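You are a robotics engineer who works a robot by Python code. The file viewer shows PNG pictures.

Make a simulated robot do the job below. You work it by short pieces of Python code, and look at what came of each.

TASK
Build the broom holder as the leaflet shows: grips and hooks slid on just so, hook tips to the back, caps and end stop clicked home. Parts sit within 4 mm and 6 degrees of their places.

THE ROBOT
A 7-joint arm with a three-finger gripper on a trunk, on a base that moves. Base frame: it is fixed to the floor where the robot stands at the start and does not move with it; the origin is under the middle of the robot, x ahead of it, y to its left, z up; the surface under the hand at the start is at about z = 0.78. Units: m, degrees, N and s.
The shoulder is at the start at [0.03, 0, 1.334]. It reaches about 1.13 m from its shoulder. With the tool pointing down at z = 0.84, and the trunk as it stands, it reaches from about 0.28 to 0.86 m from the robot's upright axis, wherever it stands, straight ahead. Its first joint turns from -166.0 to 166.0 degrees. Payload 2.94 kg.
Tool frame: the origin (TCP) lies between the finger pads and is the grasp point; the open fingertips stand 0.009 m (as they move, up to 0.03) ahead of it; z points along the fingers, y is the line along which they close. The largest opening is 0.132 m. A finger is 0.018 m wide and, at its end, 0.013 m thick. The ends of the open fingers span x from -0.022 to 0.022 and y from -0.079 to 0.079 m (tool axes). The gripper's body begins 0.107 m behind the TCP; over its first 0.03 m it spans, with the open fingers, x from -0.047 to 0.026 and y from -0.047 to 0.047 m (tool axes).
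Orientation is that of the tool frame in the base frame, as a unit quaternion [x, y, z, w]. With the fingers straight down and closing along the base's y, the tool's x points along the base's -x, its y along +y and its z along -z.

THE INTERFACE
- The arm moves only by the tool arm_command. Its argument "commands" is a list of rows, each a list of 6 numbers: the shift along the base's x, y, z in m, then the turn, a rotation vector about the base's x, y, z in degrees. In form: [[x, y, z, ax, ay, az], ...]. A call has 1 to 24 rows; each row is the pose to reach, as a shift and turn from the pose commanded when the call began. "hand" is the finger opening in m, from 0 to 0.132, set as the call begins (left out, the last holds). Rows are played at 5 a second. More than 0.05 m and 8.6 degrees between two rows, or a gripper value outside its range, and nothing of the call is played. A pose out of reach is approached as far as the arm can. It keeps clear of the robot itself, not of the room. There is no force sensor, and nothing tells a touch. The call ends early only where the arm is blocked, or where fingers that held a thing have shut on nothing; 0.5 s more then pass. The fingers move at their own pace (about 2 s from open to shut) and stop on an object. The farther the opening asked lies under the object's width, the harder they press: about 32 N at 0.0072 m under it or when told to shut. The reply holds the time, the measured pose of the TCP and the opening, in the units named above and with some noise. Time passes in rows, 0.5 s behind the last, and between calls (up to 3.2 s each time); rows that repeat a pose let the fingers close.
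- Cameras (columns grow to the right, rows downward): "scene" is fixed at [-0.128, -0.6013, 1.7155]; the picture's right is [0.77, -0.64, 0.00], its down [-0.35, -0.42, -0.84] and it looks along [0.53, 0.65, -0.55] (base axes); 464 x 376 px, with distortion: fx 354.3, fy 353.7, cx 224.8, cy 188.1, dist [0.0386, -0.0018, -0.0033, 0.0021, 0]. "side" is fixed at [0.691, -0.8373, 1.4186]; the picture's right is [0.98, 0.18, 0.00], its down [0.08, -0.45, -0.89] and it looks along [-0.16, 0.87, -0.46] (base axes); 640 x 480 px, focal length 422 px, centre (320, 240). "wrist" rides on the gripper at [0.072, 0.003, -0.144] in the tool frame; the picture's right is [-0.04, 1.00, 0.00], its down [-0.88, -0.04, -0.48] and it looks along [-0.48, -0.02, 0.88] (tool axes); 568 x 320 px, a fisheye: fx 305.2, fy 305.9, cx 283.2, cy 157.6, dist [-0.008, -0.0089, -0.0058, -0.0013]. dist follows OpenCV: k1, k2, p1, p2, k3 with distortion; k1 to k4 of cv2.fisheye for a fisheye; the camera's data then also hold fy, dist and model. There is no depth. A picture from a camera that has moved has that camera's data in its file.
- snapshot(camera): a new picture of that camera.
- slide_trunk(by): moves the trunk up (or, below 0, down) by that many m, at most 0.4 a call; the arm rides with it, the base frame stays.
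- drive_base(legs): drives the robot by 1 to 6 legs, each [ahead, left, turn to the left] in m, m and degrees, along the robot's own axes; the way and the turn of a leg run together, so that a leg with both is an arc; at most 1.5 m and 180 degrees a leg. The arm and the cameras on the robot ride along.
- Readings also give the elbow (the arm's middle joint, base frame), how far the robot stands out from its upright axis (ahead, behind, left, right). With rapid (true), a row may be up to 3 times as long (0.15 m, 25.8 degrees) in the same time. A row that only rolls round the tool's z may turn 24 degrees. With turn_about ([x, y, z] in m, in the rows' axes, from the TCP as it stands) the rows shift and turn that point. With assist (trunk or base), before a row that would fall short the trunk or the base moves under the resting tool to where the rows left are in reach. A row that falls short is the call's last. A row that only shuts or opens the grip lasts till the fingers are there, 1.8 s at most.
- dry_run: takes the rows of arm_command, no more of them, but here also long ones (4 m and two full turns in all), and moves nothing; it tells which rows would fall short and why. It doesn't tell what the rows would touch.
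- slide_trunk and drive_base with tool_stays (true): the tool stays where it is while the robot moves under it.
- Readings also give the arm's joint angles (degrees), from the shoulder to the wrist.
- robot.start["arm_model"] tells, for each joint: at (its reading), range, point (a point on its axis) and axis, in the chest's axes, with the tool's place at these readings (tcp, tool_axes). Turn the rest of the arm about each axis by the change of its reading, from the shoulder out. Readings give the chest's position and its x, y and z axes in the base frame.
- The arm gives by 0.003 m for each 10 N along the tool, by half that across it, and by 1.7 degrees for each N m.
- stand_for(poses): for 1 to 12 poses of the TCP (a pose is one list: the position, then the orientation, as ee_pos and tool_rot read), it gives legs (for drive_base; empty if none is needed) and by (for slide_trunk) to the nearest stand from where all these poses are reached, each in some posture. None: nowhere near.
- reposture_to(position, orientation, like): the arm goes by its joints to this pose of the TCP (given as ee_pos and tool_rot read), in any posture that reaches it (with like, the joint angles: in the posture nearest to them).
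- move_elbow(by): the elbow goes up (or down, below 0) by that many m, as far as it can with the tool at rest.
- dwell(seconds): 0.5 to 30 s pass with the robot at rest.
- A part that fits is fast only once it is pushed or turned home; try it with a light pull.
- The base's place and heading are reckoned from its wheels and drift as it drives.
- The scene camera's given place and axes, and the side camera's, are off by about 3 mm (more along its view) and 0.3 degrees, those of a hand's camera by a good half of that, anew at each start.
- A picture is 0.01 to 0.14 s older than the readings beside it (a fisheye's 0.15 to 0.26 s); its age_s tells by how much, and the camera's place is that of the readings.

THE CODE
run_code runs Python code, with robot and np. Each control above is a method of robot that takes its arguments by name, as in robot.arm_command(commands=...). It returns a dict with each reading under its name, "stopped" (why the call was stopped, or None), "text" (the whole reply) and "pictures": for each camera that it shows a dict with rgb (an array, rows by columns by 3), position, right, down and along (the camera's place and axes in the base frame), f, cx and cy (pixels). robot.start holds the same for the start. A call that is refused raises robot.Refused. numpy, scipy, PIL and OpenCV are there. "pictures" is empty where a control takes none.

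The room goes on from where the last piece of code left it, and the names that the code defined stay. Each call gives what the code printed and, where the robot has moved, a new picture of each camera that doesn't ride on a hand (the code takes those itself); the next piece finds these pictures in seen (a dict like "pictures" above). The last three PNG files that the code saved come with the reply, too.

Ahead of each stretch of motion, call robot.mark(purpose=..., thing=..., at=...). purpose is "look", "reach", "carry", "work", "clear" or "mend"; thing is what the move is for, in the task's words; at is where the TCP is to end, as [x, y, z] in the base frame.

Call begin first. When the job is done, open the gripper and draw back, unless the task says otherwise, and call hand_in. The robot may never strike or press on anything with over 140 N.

Request:
begin()

```text
The code runs in /workdir/runs/start0.
time_s: 0.0
ee_pos: [0.4398, -0.3034, 1.1255]
tool_rot: [0.001, 1.0, 0.001, -0.001]
finger_gap: 0.132
joint angles: [36.7, 13.7, 24.4, 104.9, 0.1, 36.8, -36.8]
elbow: [0.2095, -0.1342, 1.7008]
trunk travel left (down, up): [-0.398, 0.142]
robot x, y, heading: [-0.0008, 0.0019, -0.1]
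stands out: [0.507, 0.27, 0.27, 0.392]
chest position: [0.0061, -0.0027, 1.3335]
chest axes: [[1.0, 0.0, -0.0036], [0.0, 1.0, 0.0014], [0.0036, -0.0014, 1.0]]
at 0 s; pictures: scene, side
```

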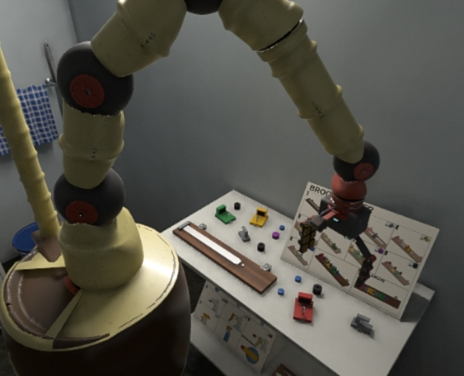

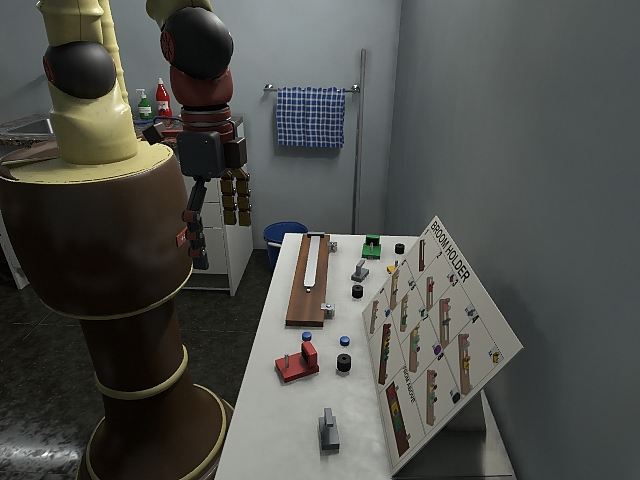

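```python
from PIL import Image
import cv2
print(robot.start.keys())
print({k:v for k,v in robot.start.items() if k not in('pictures',)})
def sv(p,name,s=2,box=None):
    im=Image.fromarray(p['rgb'] if isinstance(p,dict) else p)
    if box: im=im.crop(box)
    im=im.resize((int(im.width*s),int(im.height*s)),Image.BICUBIC); im.save(name)
r=robot.snapshot(camera='wrist'); print(r.keys())
w0=r['pictures']['wrist']; print({k:v for k,v in w0.items() if k!='rgb'})
sv(w0,'w.png',2.5)
s0=robot.start['pictures']['scene']; d0=robot.start['pictures']['side']
sv(s0,'s.png',4,(160,160,450,376)); sv(d0,'d.png',4,(250,200,540,480))
```

```text
dict_keys(['stopped', 'text', 'time_s', 'ee_pos', 'tool_rot', 'finger_gap', 'joint angles', 'elbow', 'trunk travel left (down, up)', 'robot x, y, heading', 'stands out', 'chest position', 'chest axes', 'pictures', 'arm_model'])
{'stopped': None, 'text': 'time_s: 0.0\nee_pos: [0.4398, -0.3034, 1.1255]\ntool_rot: [0.001, 1.0, 0.001, -0.001]\nfinger_gap: 0.132\njoint angles: [36.7, 13.7, 24.4, 104.9, 0.1, 36.8, -36.8]\nelbow: [0.2095, -0.1342, 1.7008]\ntrunk travel left (down, up): [-0.398, 0.142]\nrobot x, y, heading: [-0.0008, 0.0019, -0.1]\nstands out: [0.507, 0.27, 0.27, 0.392]\nchest position: [0.0061, -0.0027, 1.3335]\nchest axes: [[1.0, 0.0, -0.0036], [0.0, 1.0, 0.0014], [0.0036, -0.0014, 1.0]]', 'time_s': 0.0, 'ee_pos': [0.4398, -0.3034, 1.1255], 'tool_rot': [0.001, 1.0, 0.001, -0.001], 'finger_gap': 0.132, 'joint angles': [36.7, 13.7, 24.4, 104.9, 0.1, 36.8, -36.8], 'elbow': [0.2095, -0.1342, 1.7008], 'trunk travel left (down, up)': [-0.398, 0.142], 'robot x, y, heading': [-0.0008, 0.0019, -0.1], 'stands out': [0.507, 0.27, 0.27, 0.392], 'chest position': [0.0061, -0.0027, 1.3335], 'chest axes': [[1.0, 0.0, -0.0036], [0.0, 1.0, 0.0014], [0.0036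, -0.0014, 1.0]], 'arm_model': {'at': [36.73, 13.75, 24.37, 104.92, 0.11, 36.83, -36.82], 'range': [[-164.0, 164.0], [-84.0, 118.0], [-26.0, 95.0], [2.0, 147.0], [-164.0, 164.0], [-115.0, 115.0], [-172.0, 172.0]], 'point': [[0.0258, 0.0016, -0.1768], [0.0252, 0.0018, 0.0012], [0.067, -0.0296, 0.2186], [0.2033, -0.1315, 0.3695], [0.2938, -0.199, 0.2893], [0.4299, -0.3002, 0.0657], [0.4304, -0.3004, -0.0043]], 'axis': [[0.0036, -0.0014, -1.0], [0.598, 0.8015, 0.0011], [0.598, 0.8015, 0.0011], [0.598, 0.8015, 0.0011], [0.4849, -0.3607, -0.7967], [0.5992, 0.8006, 0.0022], [0.0062, -0.0018, -1.0]], 'slides': [False, False, False, False, False, False, False], 'tcp': [0.4316, -0.3007, -0.2023], 'tool_axes': [[-1.0, 0.0, -0.0062], [0.0, 1.0, -0.0018], [0.0062, -0.0018, -1.0]]}}
dict_keys(['stopped', 'text', 'taken', 'pictures'])
{'position': array([ 0.3685, -0.3003,  1.2695]), 'right': array([ 4.180e-02,  9.992e-01, -7.000e-04]), 'down': array([ 0.8796, -0.0364,  0.4743]), 'along': array([ 0.4739, -0.0204, -0.8803]), 'f': 305.2, 'cx': 283.2, 'cy': 157.6, 'fy': 305.9, 'dist': array([-0.008 , -0.0089, -0.0058, -0.0013]), 'model': 'fisheye', 'age_s': 0.211}
at 0 s; pictures: w.png, s.png, d.png
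```

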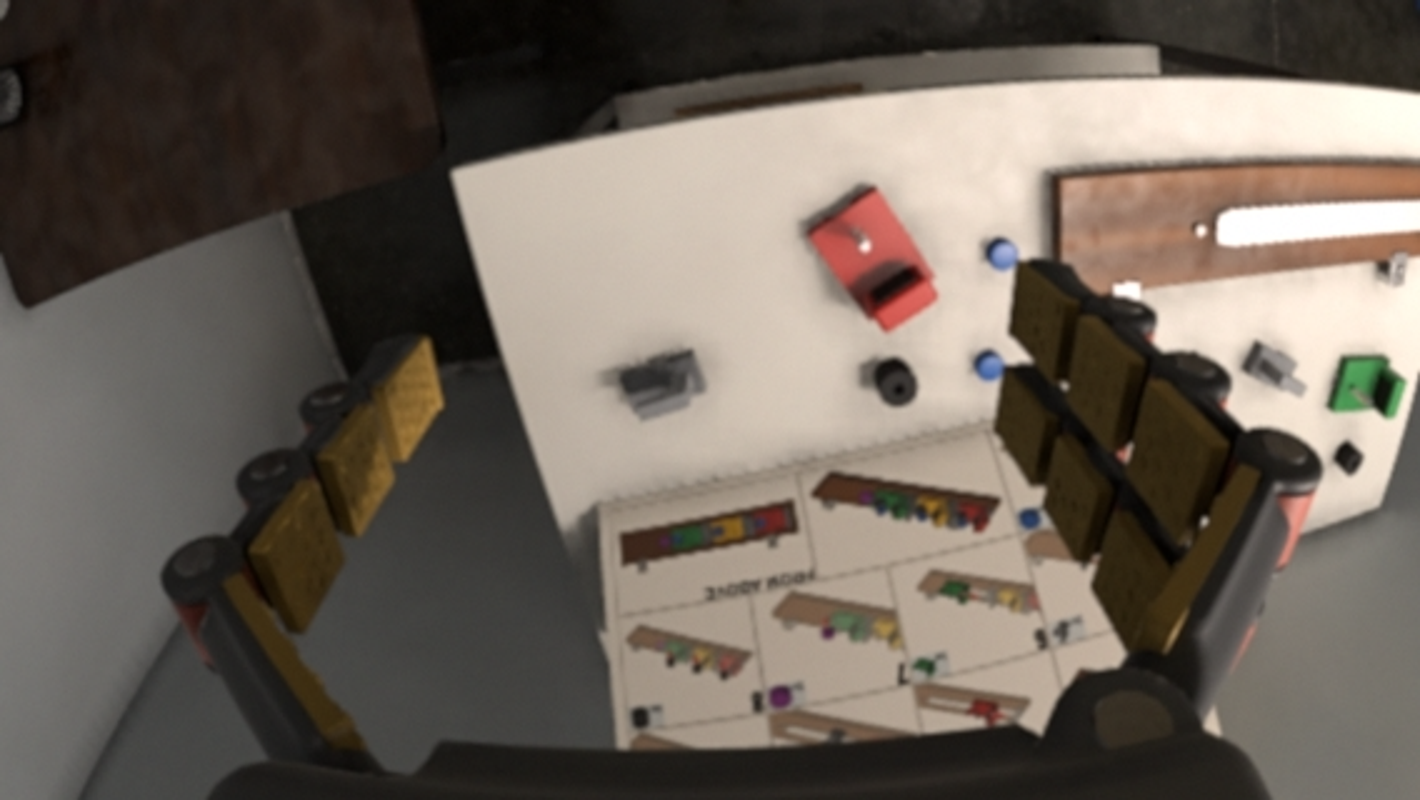

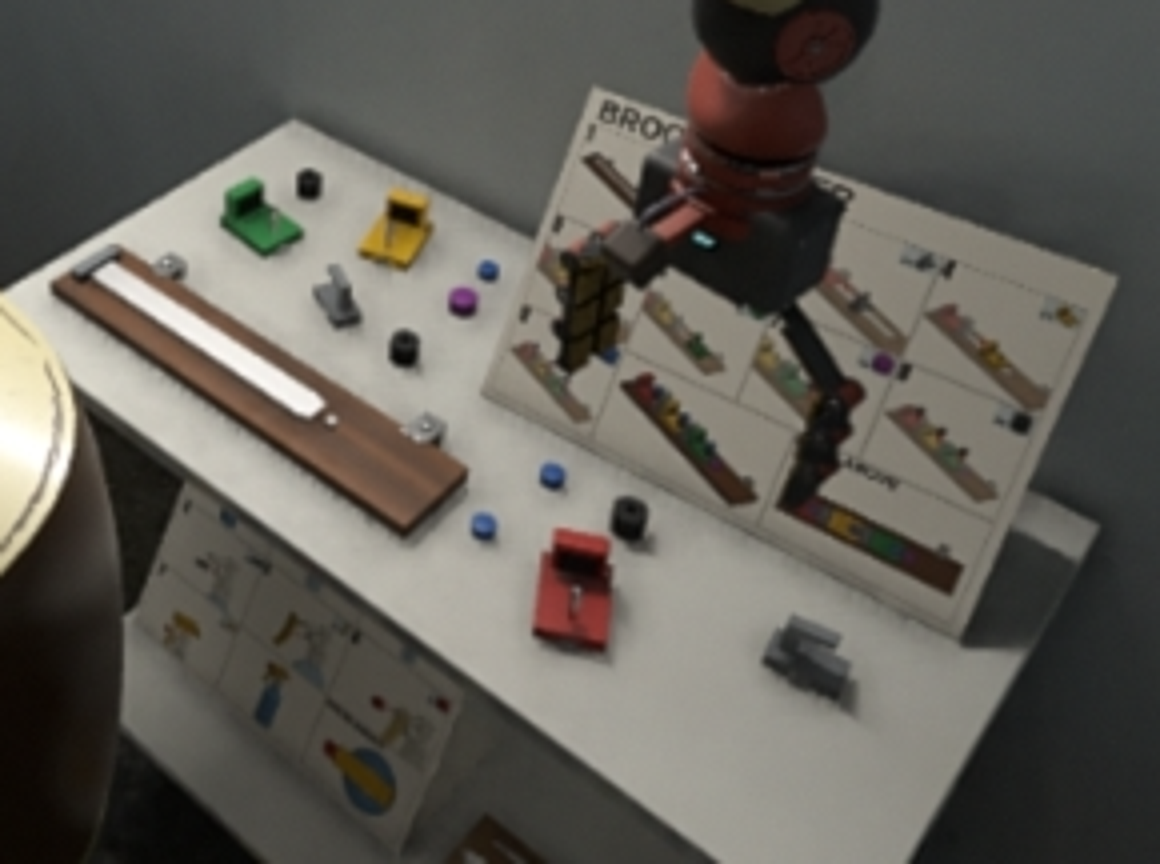

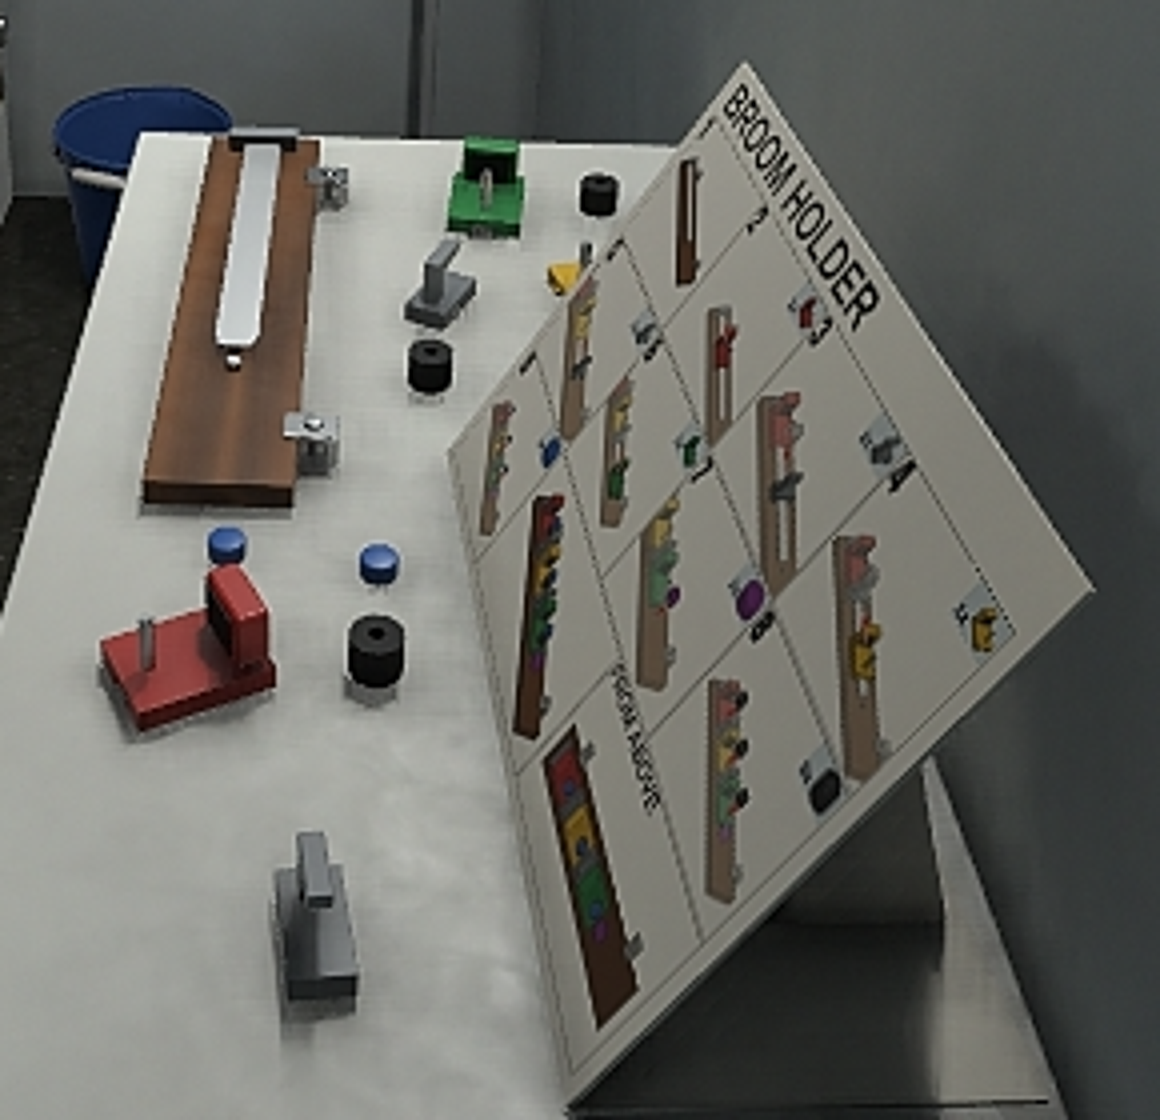

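```python
from scipy.spatial.transform import Rotation as Rot
print({k:v for k,v in s0.items() if k!='rgb'}); print({k:v for k,v in d0.items() if k!='rgb'})
def Rc(c): return np.array([c['right'],c['down'],c['along']],float)
def proj(c,P):
    P=np.asarray(P,float); sh=P.shape[:-1]
    q=(P.reshape(-1,3)-np.array(c['position']))@Rc(c).T
    fx=c['f'];fy=c.get('fy',fx);d=c.get('dist')
    if c.get('model')=='fisheye':
        r=np.hypot(q[:,0],q[:,1]);th=np.arctan2(r,q[:,2])
        td=th*(1+d[0]*th**2+d[1]*th**4+d[2]*th**6+d[3]*th**8)
        x=q[:,0]/np.maximum(r,1e-12)*td;y=q[:,1]/np.maximum(r,1e-12)*td
    else:
        x=q[:,0]/q[:,2];y=q[:,1]/q[:,2]
        if d is not None:
            r2=x*x+y*y;k=1+d[0]*r2+d[1]*r2**2+d[4]*r2**3
            x,y=x*k+2*d[2]*x*y+d[3]*(r2+2*x*x), y*k+d[2]*(r2+2*y*y)+2*d[3]*x*y
    return np.stack([fx*x+c['cx'],fy*y+c['cy']],-1).reshape(*sh,2)
def ray(c,uv):
    fx=c['f'];fy=c.get('fy',fx);d=c.get('dist')
    x=(uv[0]-c['cx'])/fx;y=(uv[1]-c['cy'])/fy
    if c.get('model')=='fisheye':
        td=np.hypot(x,y);th=td
        for _ in range(20): th=td/(1+d[0]*th**2+d[1]*th**4+d[2]*th**6+d[3]*th**8)
        v=np.array([x/td*np.sin(th),y/td*np.sin(th),np.cos(th)])
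    else:
        if d is not None:
            p=cv2.undistortPoints(np.array([[[x,y]]],float),np.eye(3),np.array(d,float))[0,0];x,y=p
        v=np.array([x,y,1.]);v/=np.linalg.norm(v)
    return v@Rc(c)
def onz(c,uv,z):
    v=ray(c,uv);o=np.array(c['position']);return o+v*(z-o[2])/v[2]
def tri(obs):
    A=np.zeros((3,3));b=np.zeros(3)
    for c,uv in obs:
        v=ray(c,uv);M=np.eye(3)-np.outer(v,v);A+=M;b+=M@np.array(c['position'])
    P=np.linalg.solve(A,b)
    return P,[np.round(proj(c,P)-np.array(uv),1) for c,uv in obs]
def snap(cam,n=6):
    ps=[robot.snapshot(camera=cam)['pictures'][cam] for _ in range(n)]
    p=dict(ps[-1]);p['rgb']=np.clip(np.mean([q['rgb'].astype(float) for q in ps],0)+.5,0,255).astype(np.uint8)
    for k in('position','right','down','along'): p[k]=np.mean([q[k] for q in ps],0)
    return p
def rect(c,O,U,V,w,h,res):
    u,v=np.meshgrid(np.arange(int(w/res))*res,np.arange(int(h/res))*res)
    P=np.array(O)+u[...,None]*np.array(U)+v[...,None]*np.array(V)
    m=proj(c,P).astype(np.float32)
    return cv2.remap(c['rgb'],m[...,0],m[...,1],cv2.INTER_CUBIC)
S0=snap('scene',10);D0=snap('side',10);W0=snap('wrist',10)
fs=lambda x,y:(160+x/4-.5,160+y/4-.5); fd=lambda x,y:(250+x/4-.5,200+y/4-.5)
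L={}
for n,a,b in [('TL',(594,86),(745,62)),('TR',(1118,275),(1095,590)),('BR',(962,638),(568,1108)),('BL',(481,393),(446,455)),
  ('board near L',(407,528),(143,482)),('board near R',(468,470),(295,484)),('peg',(332,419),(233,361)),('blue1',(484,522),(227,541)),('blue2',(552,472),(379,558)),('tabFL',(294,119),(0,0))]:
    if b==(0,0): print(n,onz(S0,fs(*a),.78));continue
    L[n],e=tri([(S0,fs(*a)),(D0,fd(*b))]);print(n,L[n].round(4),e)
```

```text
{'position': array([-0.128 , -0.6013,  1.7155]), 'right': array([ 0.7723, -0.6353,  0.    ]), 'down': array([-0.3465, -0.4213, -0.8381]), 'along': array([ 0.5324,  0.6473, -0.5455]), 'f': 354.3, 'cx': 224.8, 'cy': 188.1, 'fy': 353.7, 'dist': array([ 0.0386, -0.0018, -0.0033,  0.0021,  0.    ]), 'model': 'radial', 'age_s': 0.081}
{'position': array([ 0.691 , -0.8373,  1.4186]), 'right': array([0.9833, 0.1818, 0.    ]), 'down': array([ 0.0836, -0.4519, -0.8881]), 'along': array([-0.1615,  0.8733, -0.4596]), 'f': 422.5, 'cx': 320.0, 'cy': 240.0, 'age_s': 0.088}
TL [0.7867 0.0427 1.0425] [array([-0. ,  0.3]), array([ 0.2, -0.4])]
TR [ 0.8758 -0.3677  1.0399] [array([0. , 0.3]), array([ 0.3, -0.6])]
BR [ 0.7262 -0.402   0.7821] [array([0.3, 0.7]), array([ 0.5, -1.2])]
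BL [0.638  0.0099 0.781 ] [array([0. , 0.5]), array([ 0.3, -0.6])]
board near L [ 0.4659 -0.0672  0.7944] [array([0. , 0.4]), array([ 0.2, -0.4])]
board near R [ 0.5534 -0.0525  0.7924] [array([-0. , -0.1]), array([-0.1,  0.1])]
peg [0.4945 0.0568 0.802 ] [array([0. , 0.6]), array([ 0.4, -0.7])]
blue1 [ 0.5239 -0.0996  0.7868] [array([0.1, 0.7]), array([ 0.5, -0.8])]
blue2 [ 0.6106 -0.0981  0.7861] [array([0.1, 0.5]), array([ 0.4, -0.7])]
tabFL [0.80906712 0.47583566 0.78      ]
at 0 s; pictures: none, as the robot has not moved
```

```python
U=L['TR']-L['TL'];wL=np.linalg.norm(U);U/=wL;V=L['BL']-L['TL'];hL=np.linalg.norm(V);V/=hL
print(wL,hL,U,V)
for c,n in((S0,'a'),(D0,'b'),(W0,'c')):
    Image.fromarray(rect(c,L['TL'],U,V,wL,hL,0.0003)).save(n+'.png')
```

```text
0.41996670075376863 0.3025963331808944 [ 0.21212692 -0.97722232 -0.0062213 ] [-0.49124607 -0.10821647 -0.86427224]
at 0 s; pictures: a.png, b.png, c.png
```

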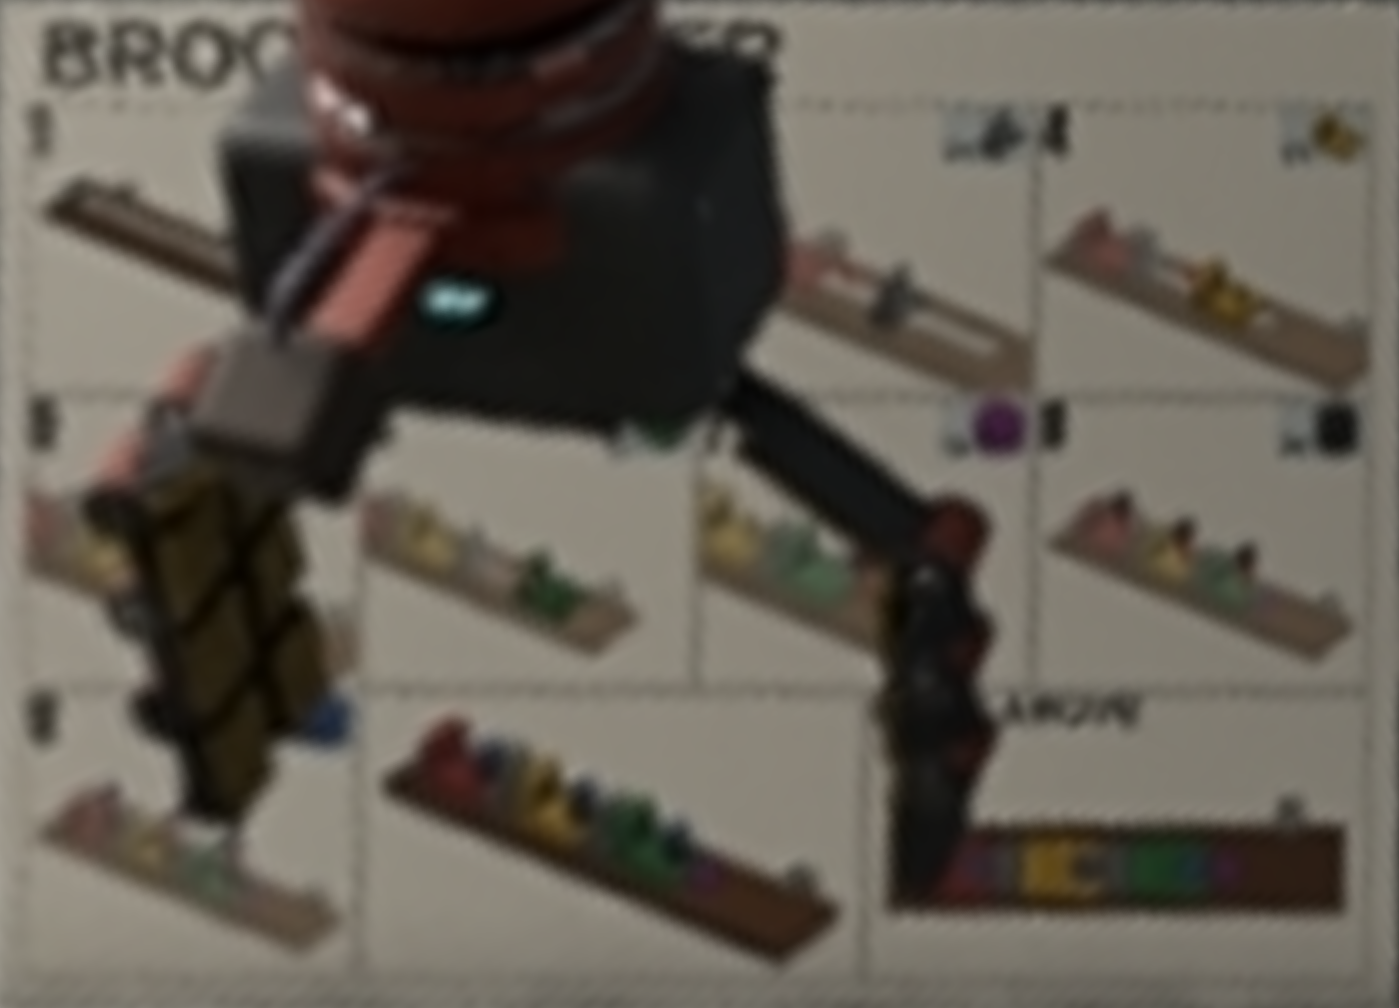

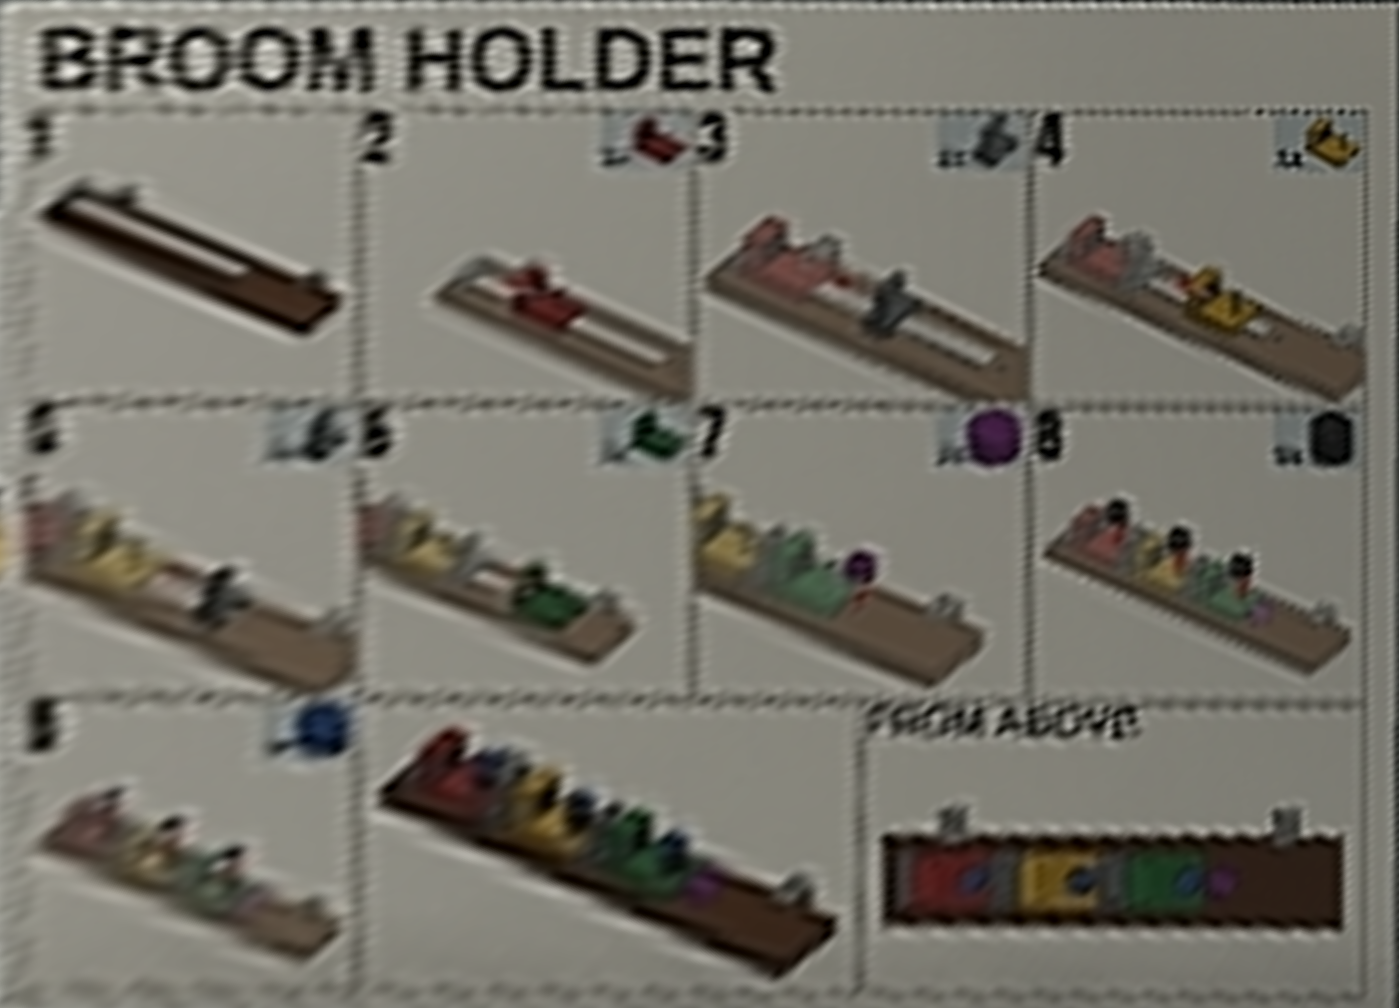

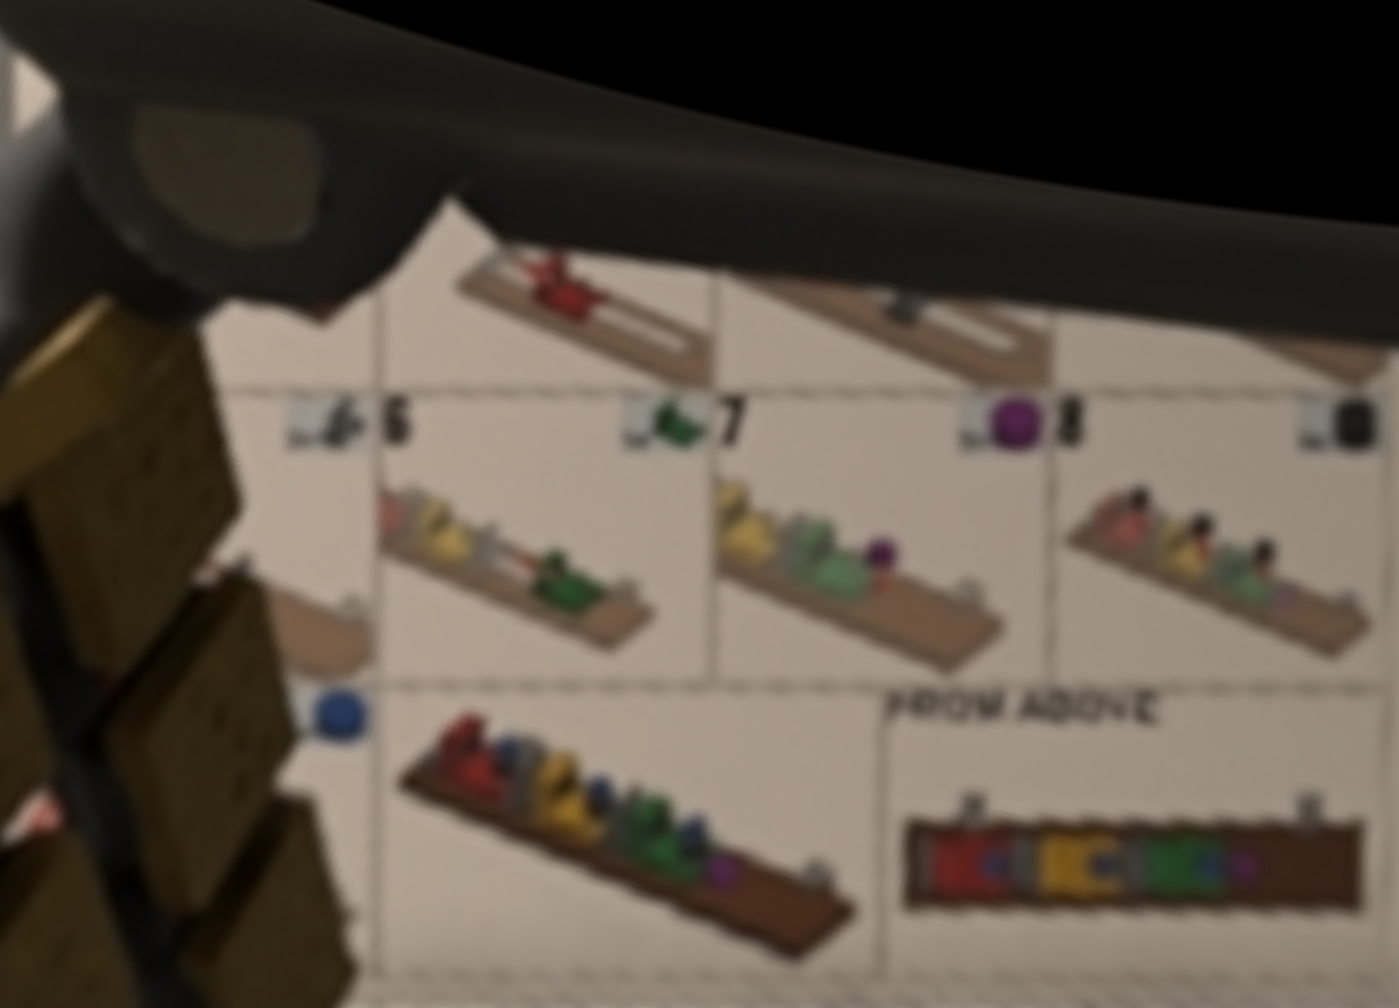

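```python
def top(c,x0,x1,y0,y1,z,res=0.0005,grid=0.02,name=None):
    # picture: right=-y, up=+x
    im=rect(c,[x1,y1,z],[0,-1,0],[-1,0,0],y1-y0,x1-x0,res).copy()
    if grid:
        ov=im.copy()
        for x in np.arange(np.ceil(x0/grid)*grid,x1,grid):
            r=int(round((x1-x)/res));cv2.line(ov,(0,r),(im.shape[1],r),(0,255,255),1);cv2.putText(im,'%.2f'%x,(0,r),0,0.4,(255,0,0));cv2.putText(ov,'%.2f'%x,(0,r),0,0.4,(255,0,0))
        for y in np.arange(np.ceil(y0/grid)*grid,y1,grid):
            r=int(round((y1-y)/res));cv2.line(ov,(r,0),(r,im.shape[0]),(0,255,255),1);cv2.putText(im,'%.2f'%y,(r,12),0,0.4,(255,0,0));cv2.putText(ov,'%.2f'%y,(r,12),0,0.4,(255,0,0))
        im=(0.75*im+0.25*ov).astype(np.uint8)
    if name: Image.fromarray(im).save(name)
    return im
sv(S0,'a.png',8,(165,185,305,300)); sv(D0,'b.png',9,(270,225,420,335)); sv(D0,'c.png',9,(260,320,380,460))
```

```text
at 0 s; pictures: a.png, b.png, c.png
```

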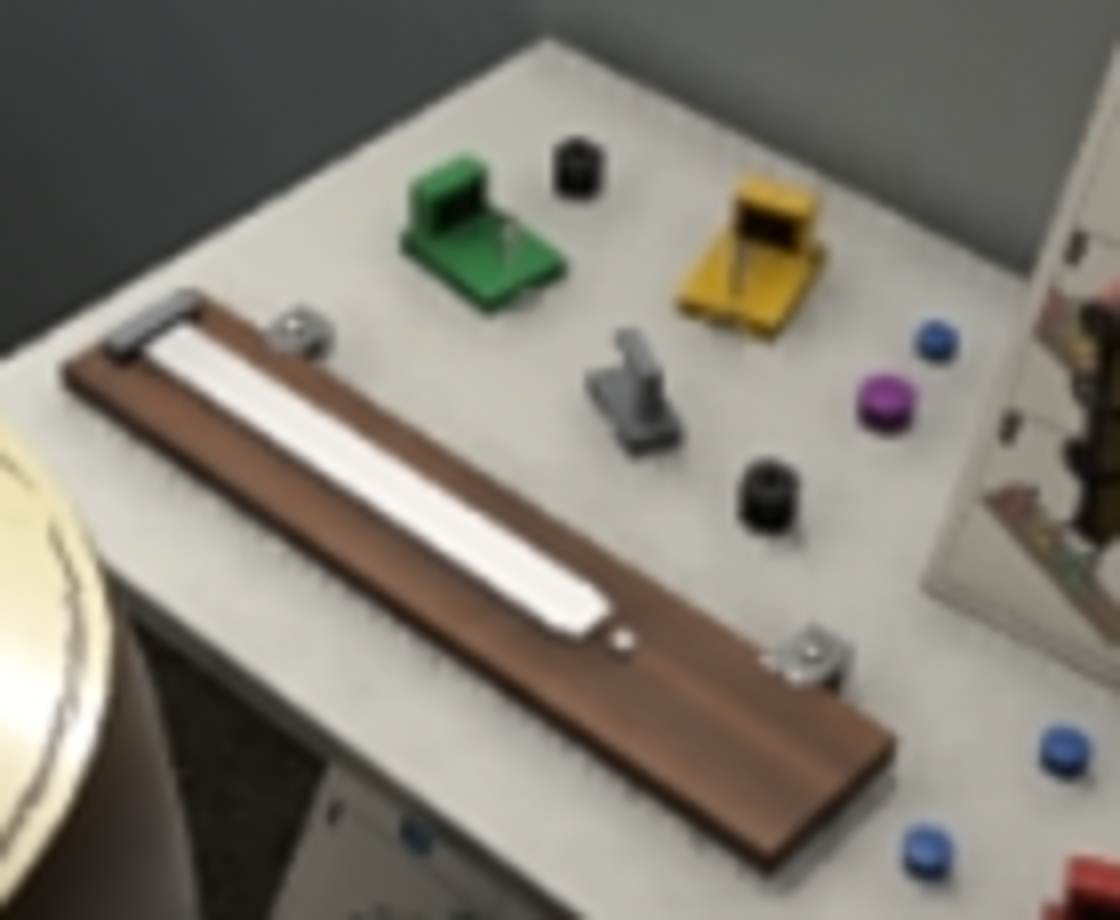

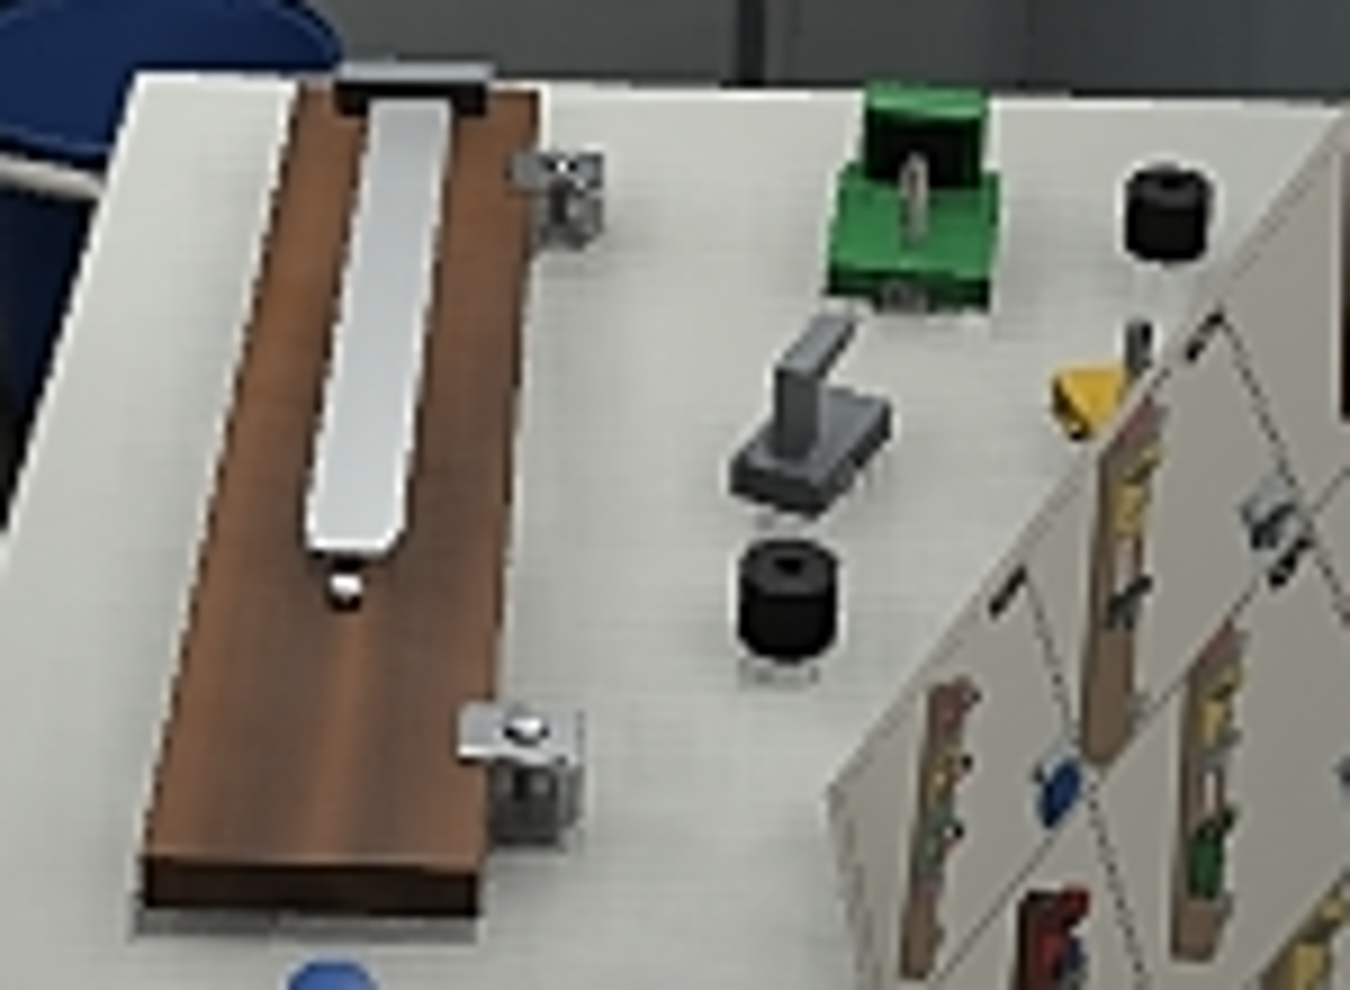

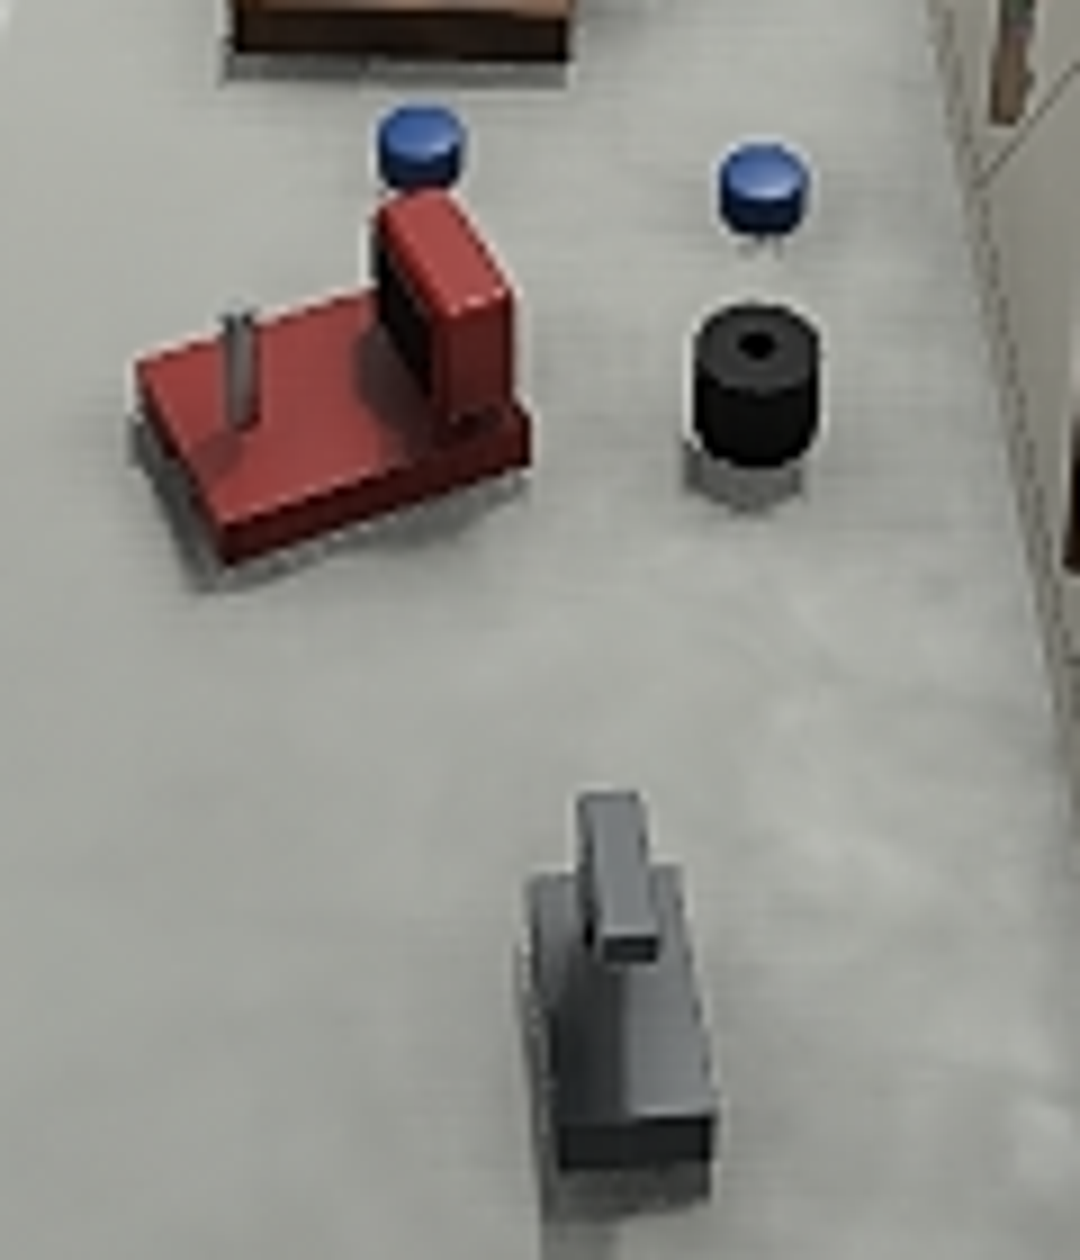

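```python
fa=lambda x,y:(165+x/8-.5,185+y/8-.5); fb=lambda x,y:(270+x/9-.5,225+y/9-.5); fc=lambda x,y:(260+x/9-.5,320+y/9-.5)
for n,a,b in [('bNL',(770,853),(145,856)),('bNR',(895,738),(481,870)),('bFL',(62,370),(298,88)),('peg',(622,638),(344,586)),
 ('railNL',(572,638),(318,550)),('railNR',(612,608),(388,553)),('railFL',(143,350),(371,99)),('railFR',(186,321),(451,100)),
 ('rol2',(769,480),(789,564)),('rol3',(578,153),(1170,182)),('gpin',(510,224),(915,155)),('gNL',(488,295),(829,262)),('gNR',(568,260),(992,282)),('ypin',(738,238),(1140,324)),('h2 tip',(628,331),(838,316))]:
    L[n],e=tri([(S0,fa(*a)),(D0,fb(*b))]);print(n,L[n].round(4),e)
for n,a in [('bNL bot',(145,907)),('bNR bot',(478,917))]: print(n,onz(D0,fb(*a),.78).round(4))
for n,a in [('red1',(226,568)),('red2',(531,462)),('h1',(558,1172)),('h2',(712,1163))]: print(n,onz(D0,fc(*a),.78).round(4))
sv(W0,'a.png',7,(230,60,420,180)); sv(S0,'b.png',10,(270,265,390,345)); sv(W0,'c.png',8,(410,55,568,200))
```

```text
bNL [ 0.4662 -0.0647  0.7937] [array([0. , 0.4]), array([ 0.3, -0.4])]
bNR [ 0.5533 -0.0522  0.7916] [array([0. , 0.3]), array([ 0.2, -0.3])]
bFL [0.4074 0.3825 0.7934] [array([-0. ,  0.2]), array([ 0.1, -0.2])]
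peg [0.4942 0.0578 0.8016] [array([0. , 0.6]), array([ 0.4, -0.7])]
railNL [0.4812 0.0767 0.798 ] [array([-0.,  0.]), array([ 0., -0.])]
railNR [0.5033 0.0748 0.8022] [array([0. , 0.4]), array([ 0.3, -0.5])]
railFL [0.4402 0.3574 0.8047] [array([-0. ,  0.3]), array([ 0.2, -0.3])]
railFR [0.469  0.3613 0.8054] [array([-0. ,  0.4]), array([ 0.3, -0.5])]
rol2 [0.6187 0.0925 0.8005] [array([0. , 0.3]), array([ 0.2, -0.4])]
rol3 [0.7235 0.3507 0.8015] [array([-0. ,  0.2]), array([ 0.1, -0.3])]
gpin [0.6363 0.3051 0.8244] [array([ 0. , -0.5]), array([-0.3,  0.6])]
gNL [0.612  0.2939 0.791 ] [array([-0. ,  0.5]), array([ 0.3, -0.6])]
gNR [0.6668 0.2933 0.7884] [array([-0. ,  0.3]), array([ 0.2, -0.4])]
ypin [0.7158 0.2167 0.8225] [array([-0. ,  0.7]), array([ 0.5, -0.9])]
h2 tip [0.6219 0.1971 0.8245] [array([-0. ,  0.2]), array([ 0.1, -0.2])]
bNL bot [ 0.4664 -0.0703  0.78  ]
bNR bot [ 0.5532 -0.0584  0.78  ]
red1 [ 0.5097 -0.244   0.78  ]
red2 [ 0.5701 -0.2003  0.78  ]
h1 [ 0.6084 -0.3766  0.78  ]
h2 [ 0.6363 -0.3695  0.78  ]
at 0 s; pictures: a.png, b.png, c.png
```

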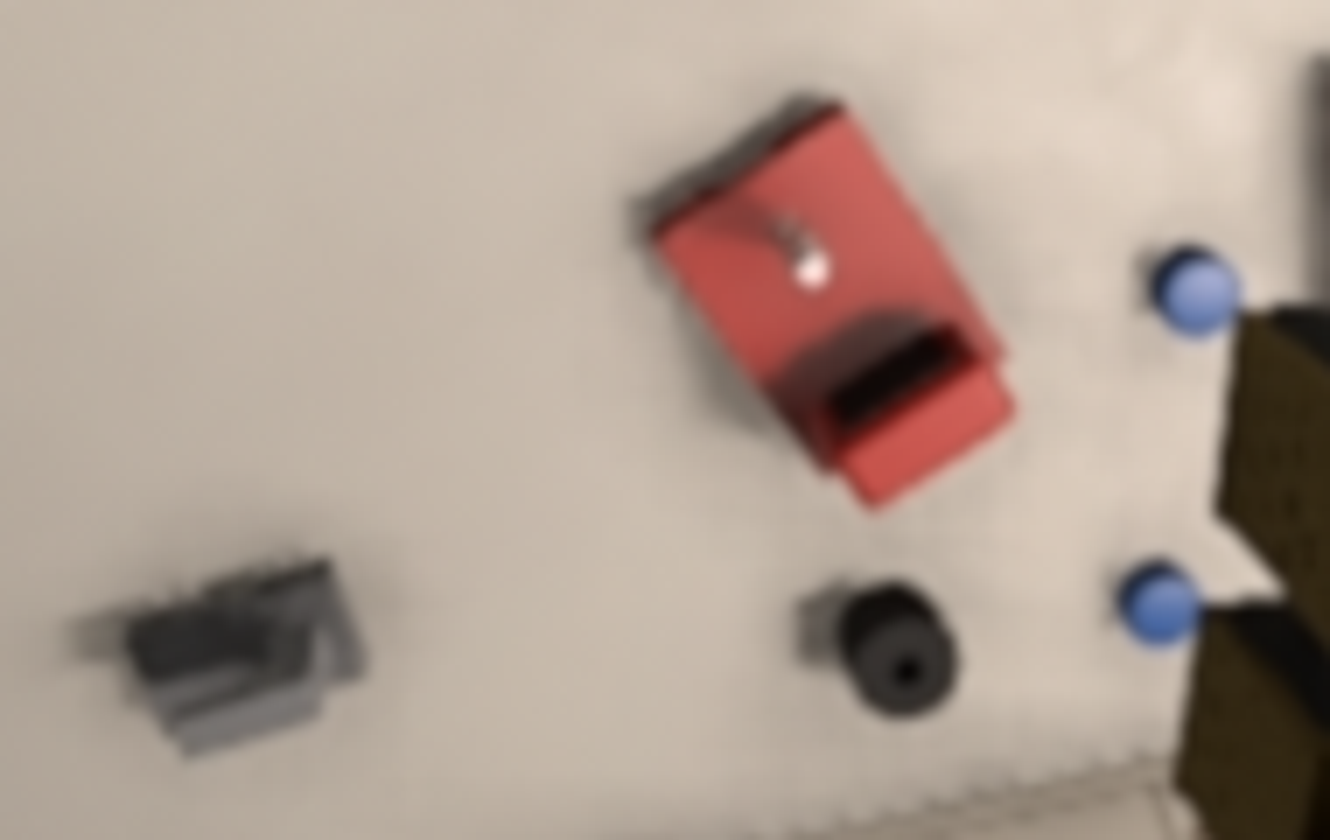

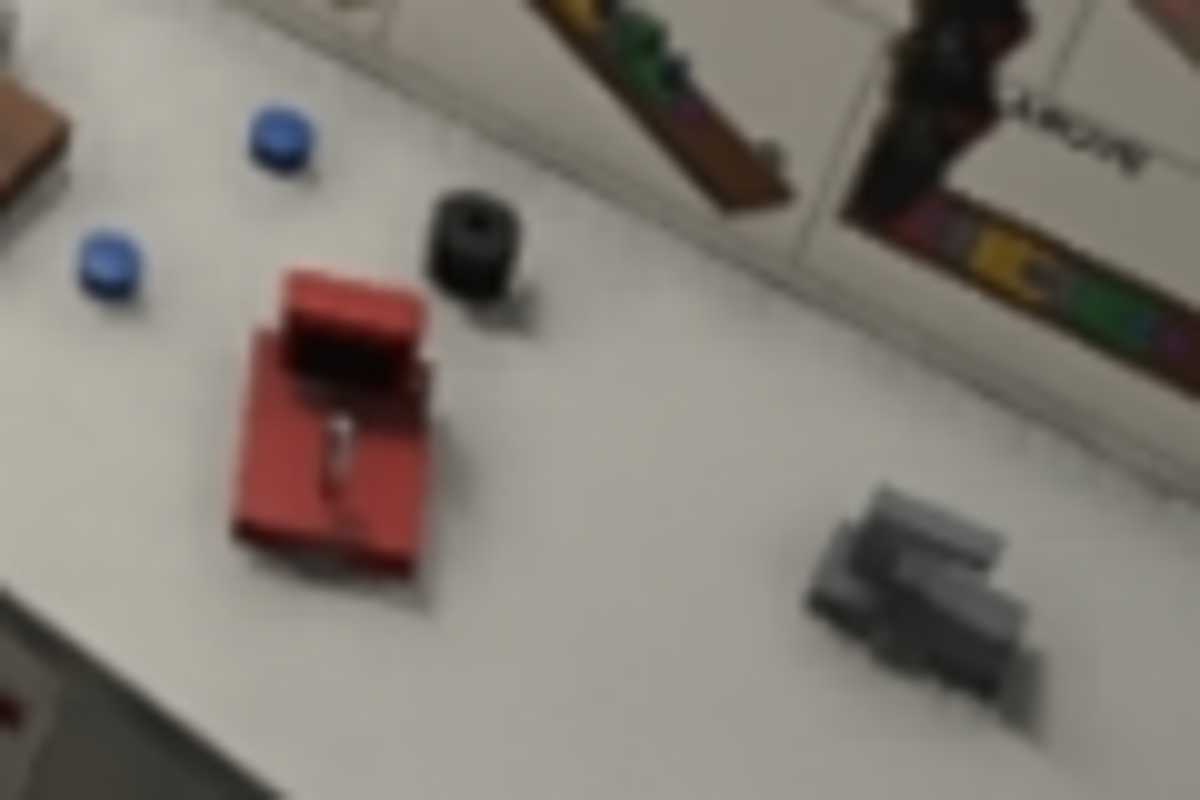

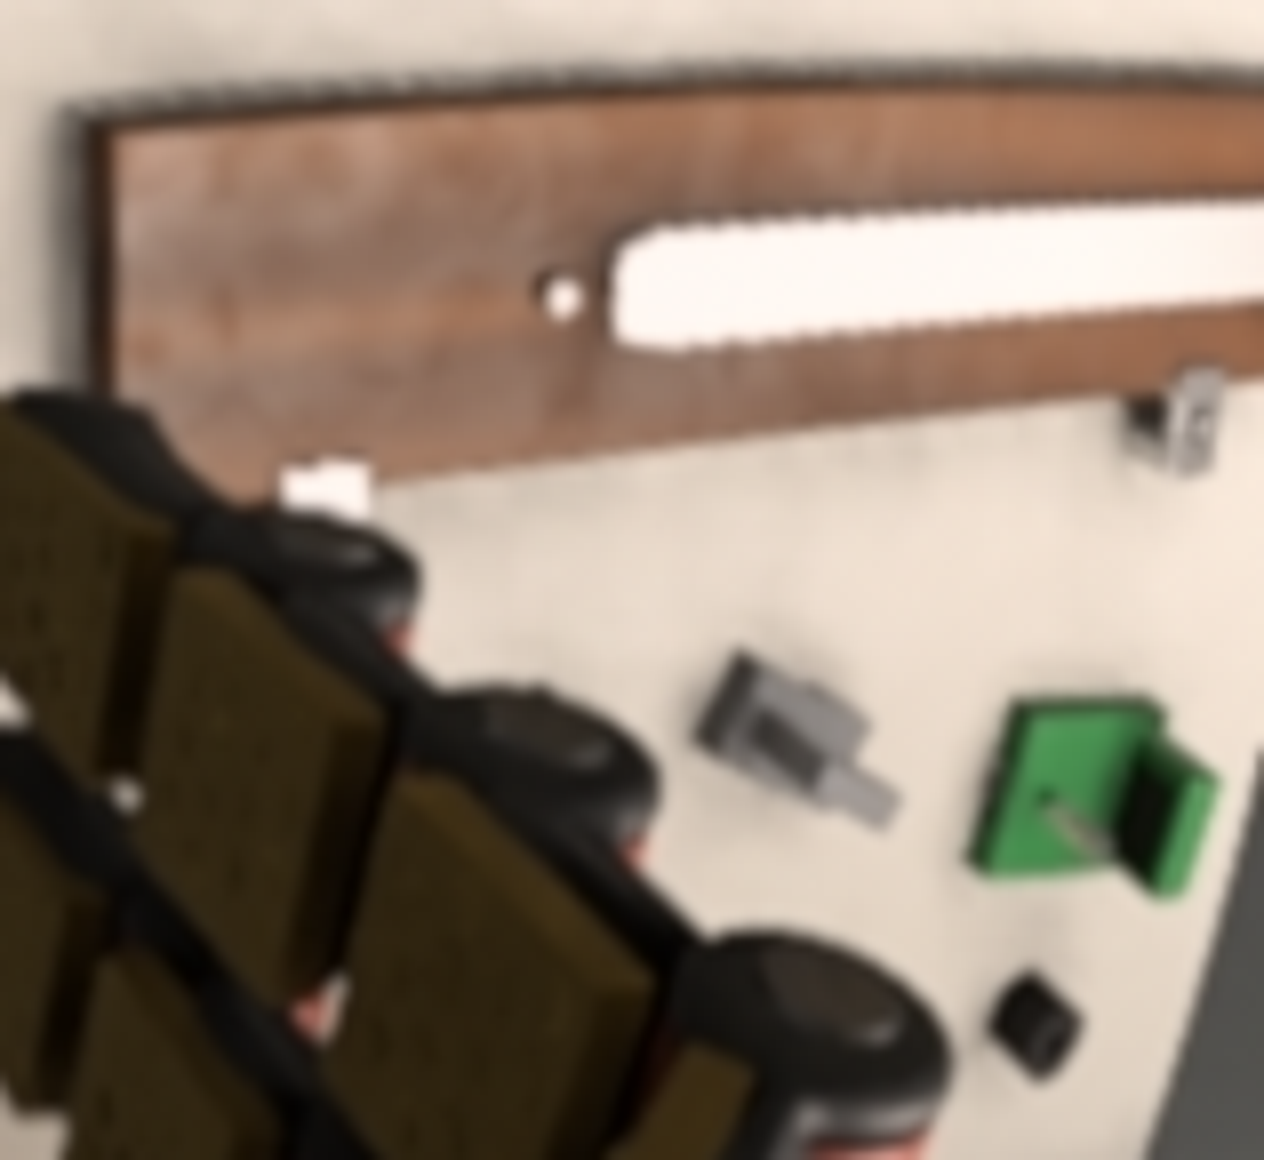

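```python
fw=lambda x,y:(230+x/7-.5,60+y/7-.5); fs2=lambda x,y:(270+x/10-.5,265+y/10-.5); fw2=lambda x,y:(410+x/8-.5,55+y/8-.5)
OB={}
def add(n,*o):
    OB.setdefault(n,[]).extend(o); L[n],e=tri(OB[n]); print(n,L[n].round(4),[x.tolist() for x in e])
add('rA',(W0,fw(655,240)),(S0,fs2(416,556)),(D0,fc(222,525)))
add('rB',(W0,fw(845,114)),(S0,fs2(233,518)),(D0,fc(137,365)))
add('rpin',(W0,fw(811,270)),(S0,fs2(341,426)),(D0,fc(237,320)))
add('rw1',(W0,fw(874,513)),(S0,fs2(424,293)),(D0,fc(513,291)))
add('rw2',(W0,fw(1018,414)),(S0,fs2(288,269)),(D0,fc(441,187)))
add('rol1',(W0,fw(906,669)),(S0,fs2(476,219)),(D0,fc(757,346)))
add('b1',(W0,fw(1200,296)),(S0,fs2(110,254)),(D0,fc(421,133)))
add('b2',(W0,fw(1162,610)),(S0,fs2(281,130)),(D0,fc(764,173)))
add('h1tip',(W0,fw(187,758)),(S0,fs2(1004,540)),(D0,fc(659,931)))
add('h1heel',(W0,fw(323,712)),(S0,fs2(884,485)),(D0,fc(637,793)))
add('h1c',(W0,fw(135,655)),(S0,fs2(1000,664)),(D0,fc(558,1120)))
add('bNL',(W0,fw2(108,131)),(S0,fa(770,853)),(D0,fb(145,856)))
add('peg',(W0,fw2(563,297)),(S0,fa(622,638)),(D0,fb(344,586)))
add('gNL',(W0,fw2(1028,711)),(S0,fa(488,295)),(D0,fb(829,262)))
add('gNR',(W0,fw2(985,880)),(S0,fa(568,260)),(D0,fb(992,282)))
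add('rol3',(W0,fw2(1055,1045)),(S0,fa(578,153)),(D0,fb(1170,182)))
add('h2tip',(W0,fw2(893,813)),(S0,fa(628,331)),(D0,fb(838,316)))
```

```text
rA [ 0.5093 -0.2402  0.7909] [[0.8, -1.0], [0.8, 0.5], [0.5, -0.7]]
rB [ 0.4779 -0.1959  0.7907] [[0.7, -1.8], [0.9, 0.2], [0.8, -0.5]]
rpin [ 0.5066 -0.2093  0.8223] [[0.8, -1.5], [0.9, 0.6], [0.9, -0.9]]
rw1 [ 0.5654 -0.1925  0.8244] [[0.7, -1.1], [0.7, 0.2], [0.4, -0.4]]
rw2 [ 0.5419 -0.1584  0.8218] [[0.9, -1.4], [0.8, 0.2], [0.5, -0.4]]
rol1 [ 0.619  -0.1752  0.8024] [[1.1, -0.7], [0.9, 0.7], [0.4, -0.8]]
b1 [ 0.5245 -0.1018  0.7891] [[1.1, -1.0], [0.8, 0.6], [0.5, -0.5]]
b2 [ 0.6111 -0.1015  0.7889] [[1.4, -0.9], [0.9, 0.5], [0.3, -0.3]]
h1tip [ 0.6238 -0.3559  0.825 ] [[0.5, -0.8], [0.7, 0.1], [0.2, -0.5]]
h1heel [ 0.6146 -0.3228  0.8224] [[0.4, -0.5], [0.5, 0.4], [0.3, -0.7]]
h1c [ 0.6101 -0.3714  0.7933] [[-0.0, -1.6], [1.0, 0.7], [1.6, -2.0]]
bNL [ 0.467  -0.0671  0.7947] [[1.4, -0.9], [0.7, 0.5], [0.4, -0.1]]
peg [0.4956 0.0561 0.8022] [[1.0, -1.3], [0.6, 0.6], [0.8, -0.5]]
gNL [0.613  0.2911 0.7902] [[1.8, -0.2], [0.6, 0.9], [0.6, 0.1]]
gNR [0.668  0.2914 0.7891] [[0.8, -1.1], [0.5, 0.3], [0.6, -0.3]]
rol3 [0.7247 0.3482 0.802 ] [[1.1, -0.9], [0.6, 0.3], [0.5, 0.0]]
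h2tip [0.6229 0.1955 0.825 ] [[0.7, -0.9], [0.5, 0.2], [0.4, -0.1]]
at 0 s; pictures: none, as the robot has not moved
```

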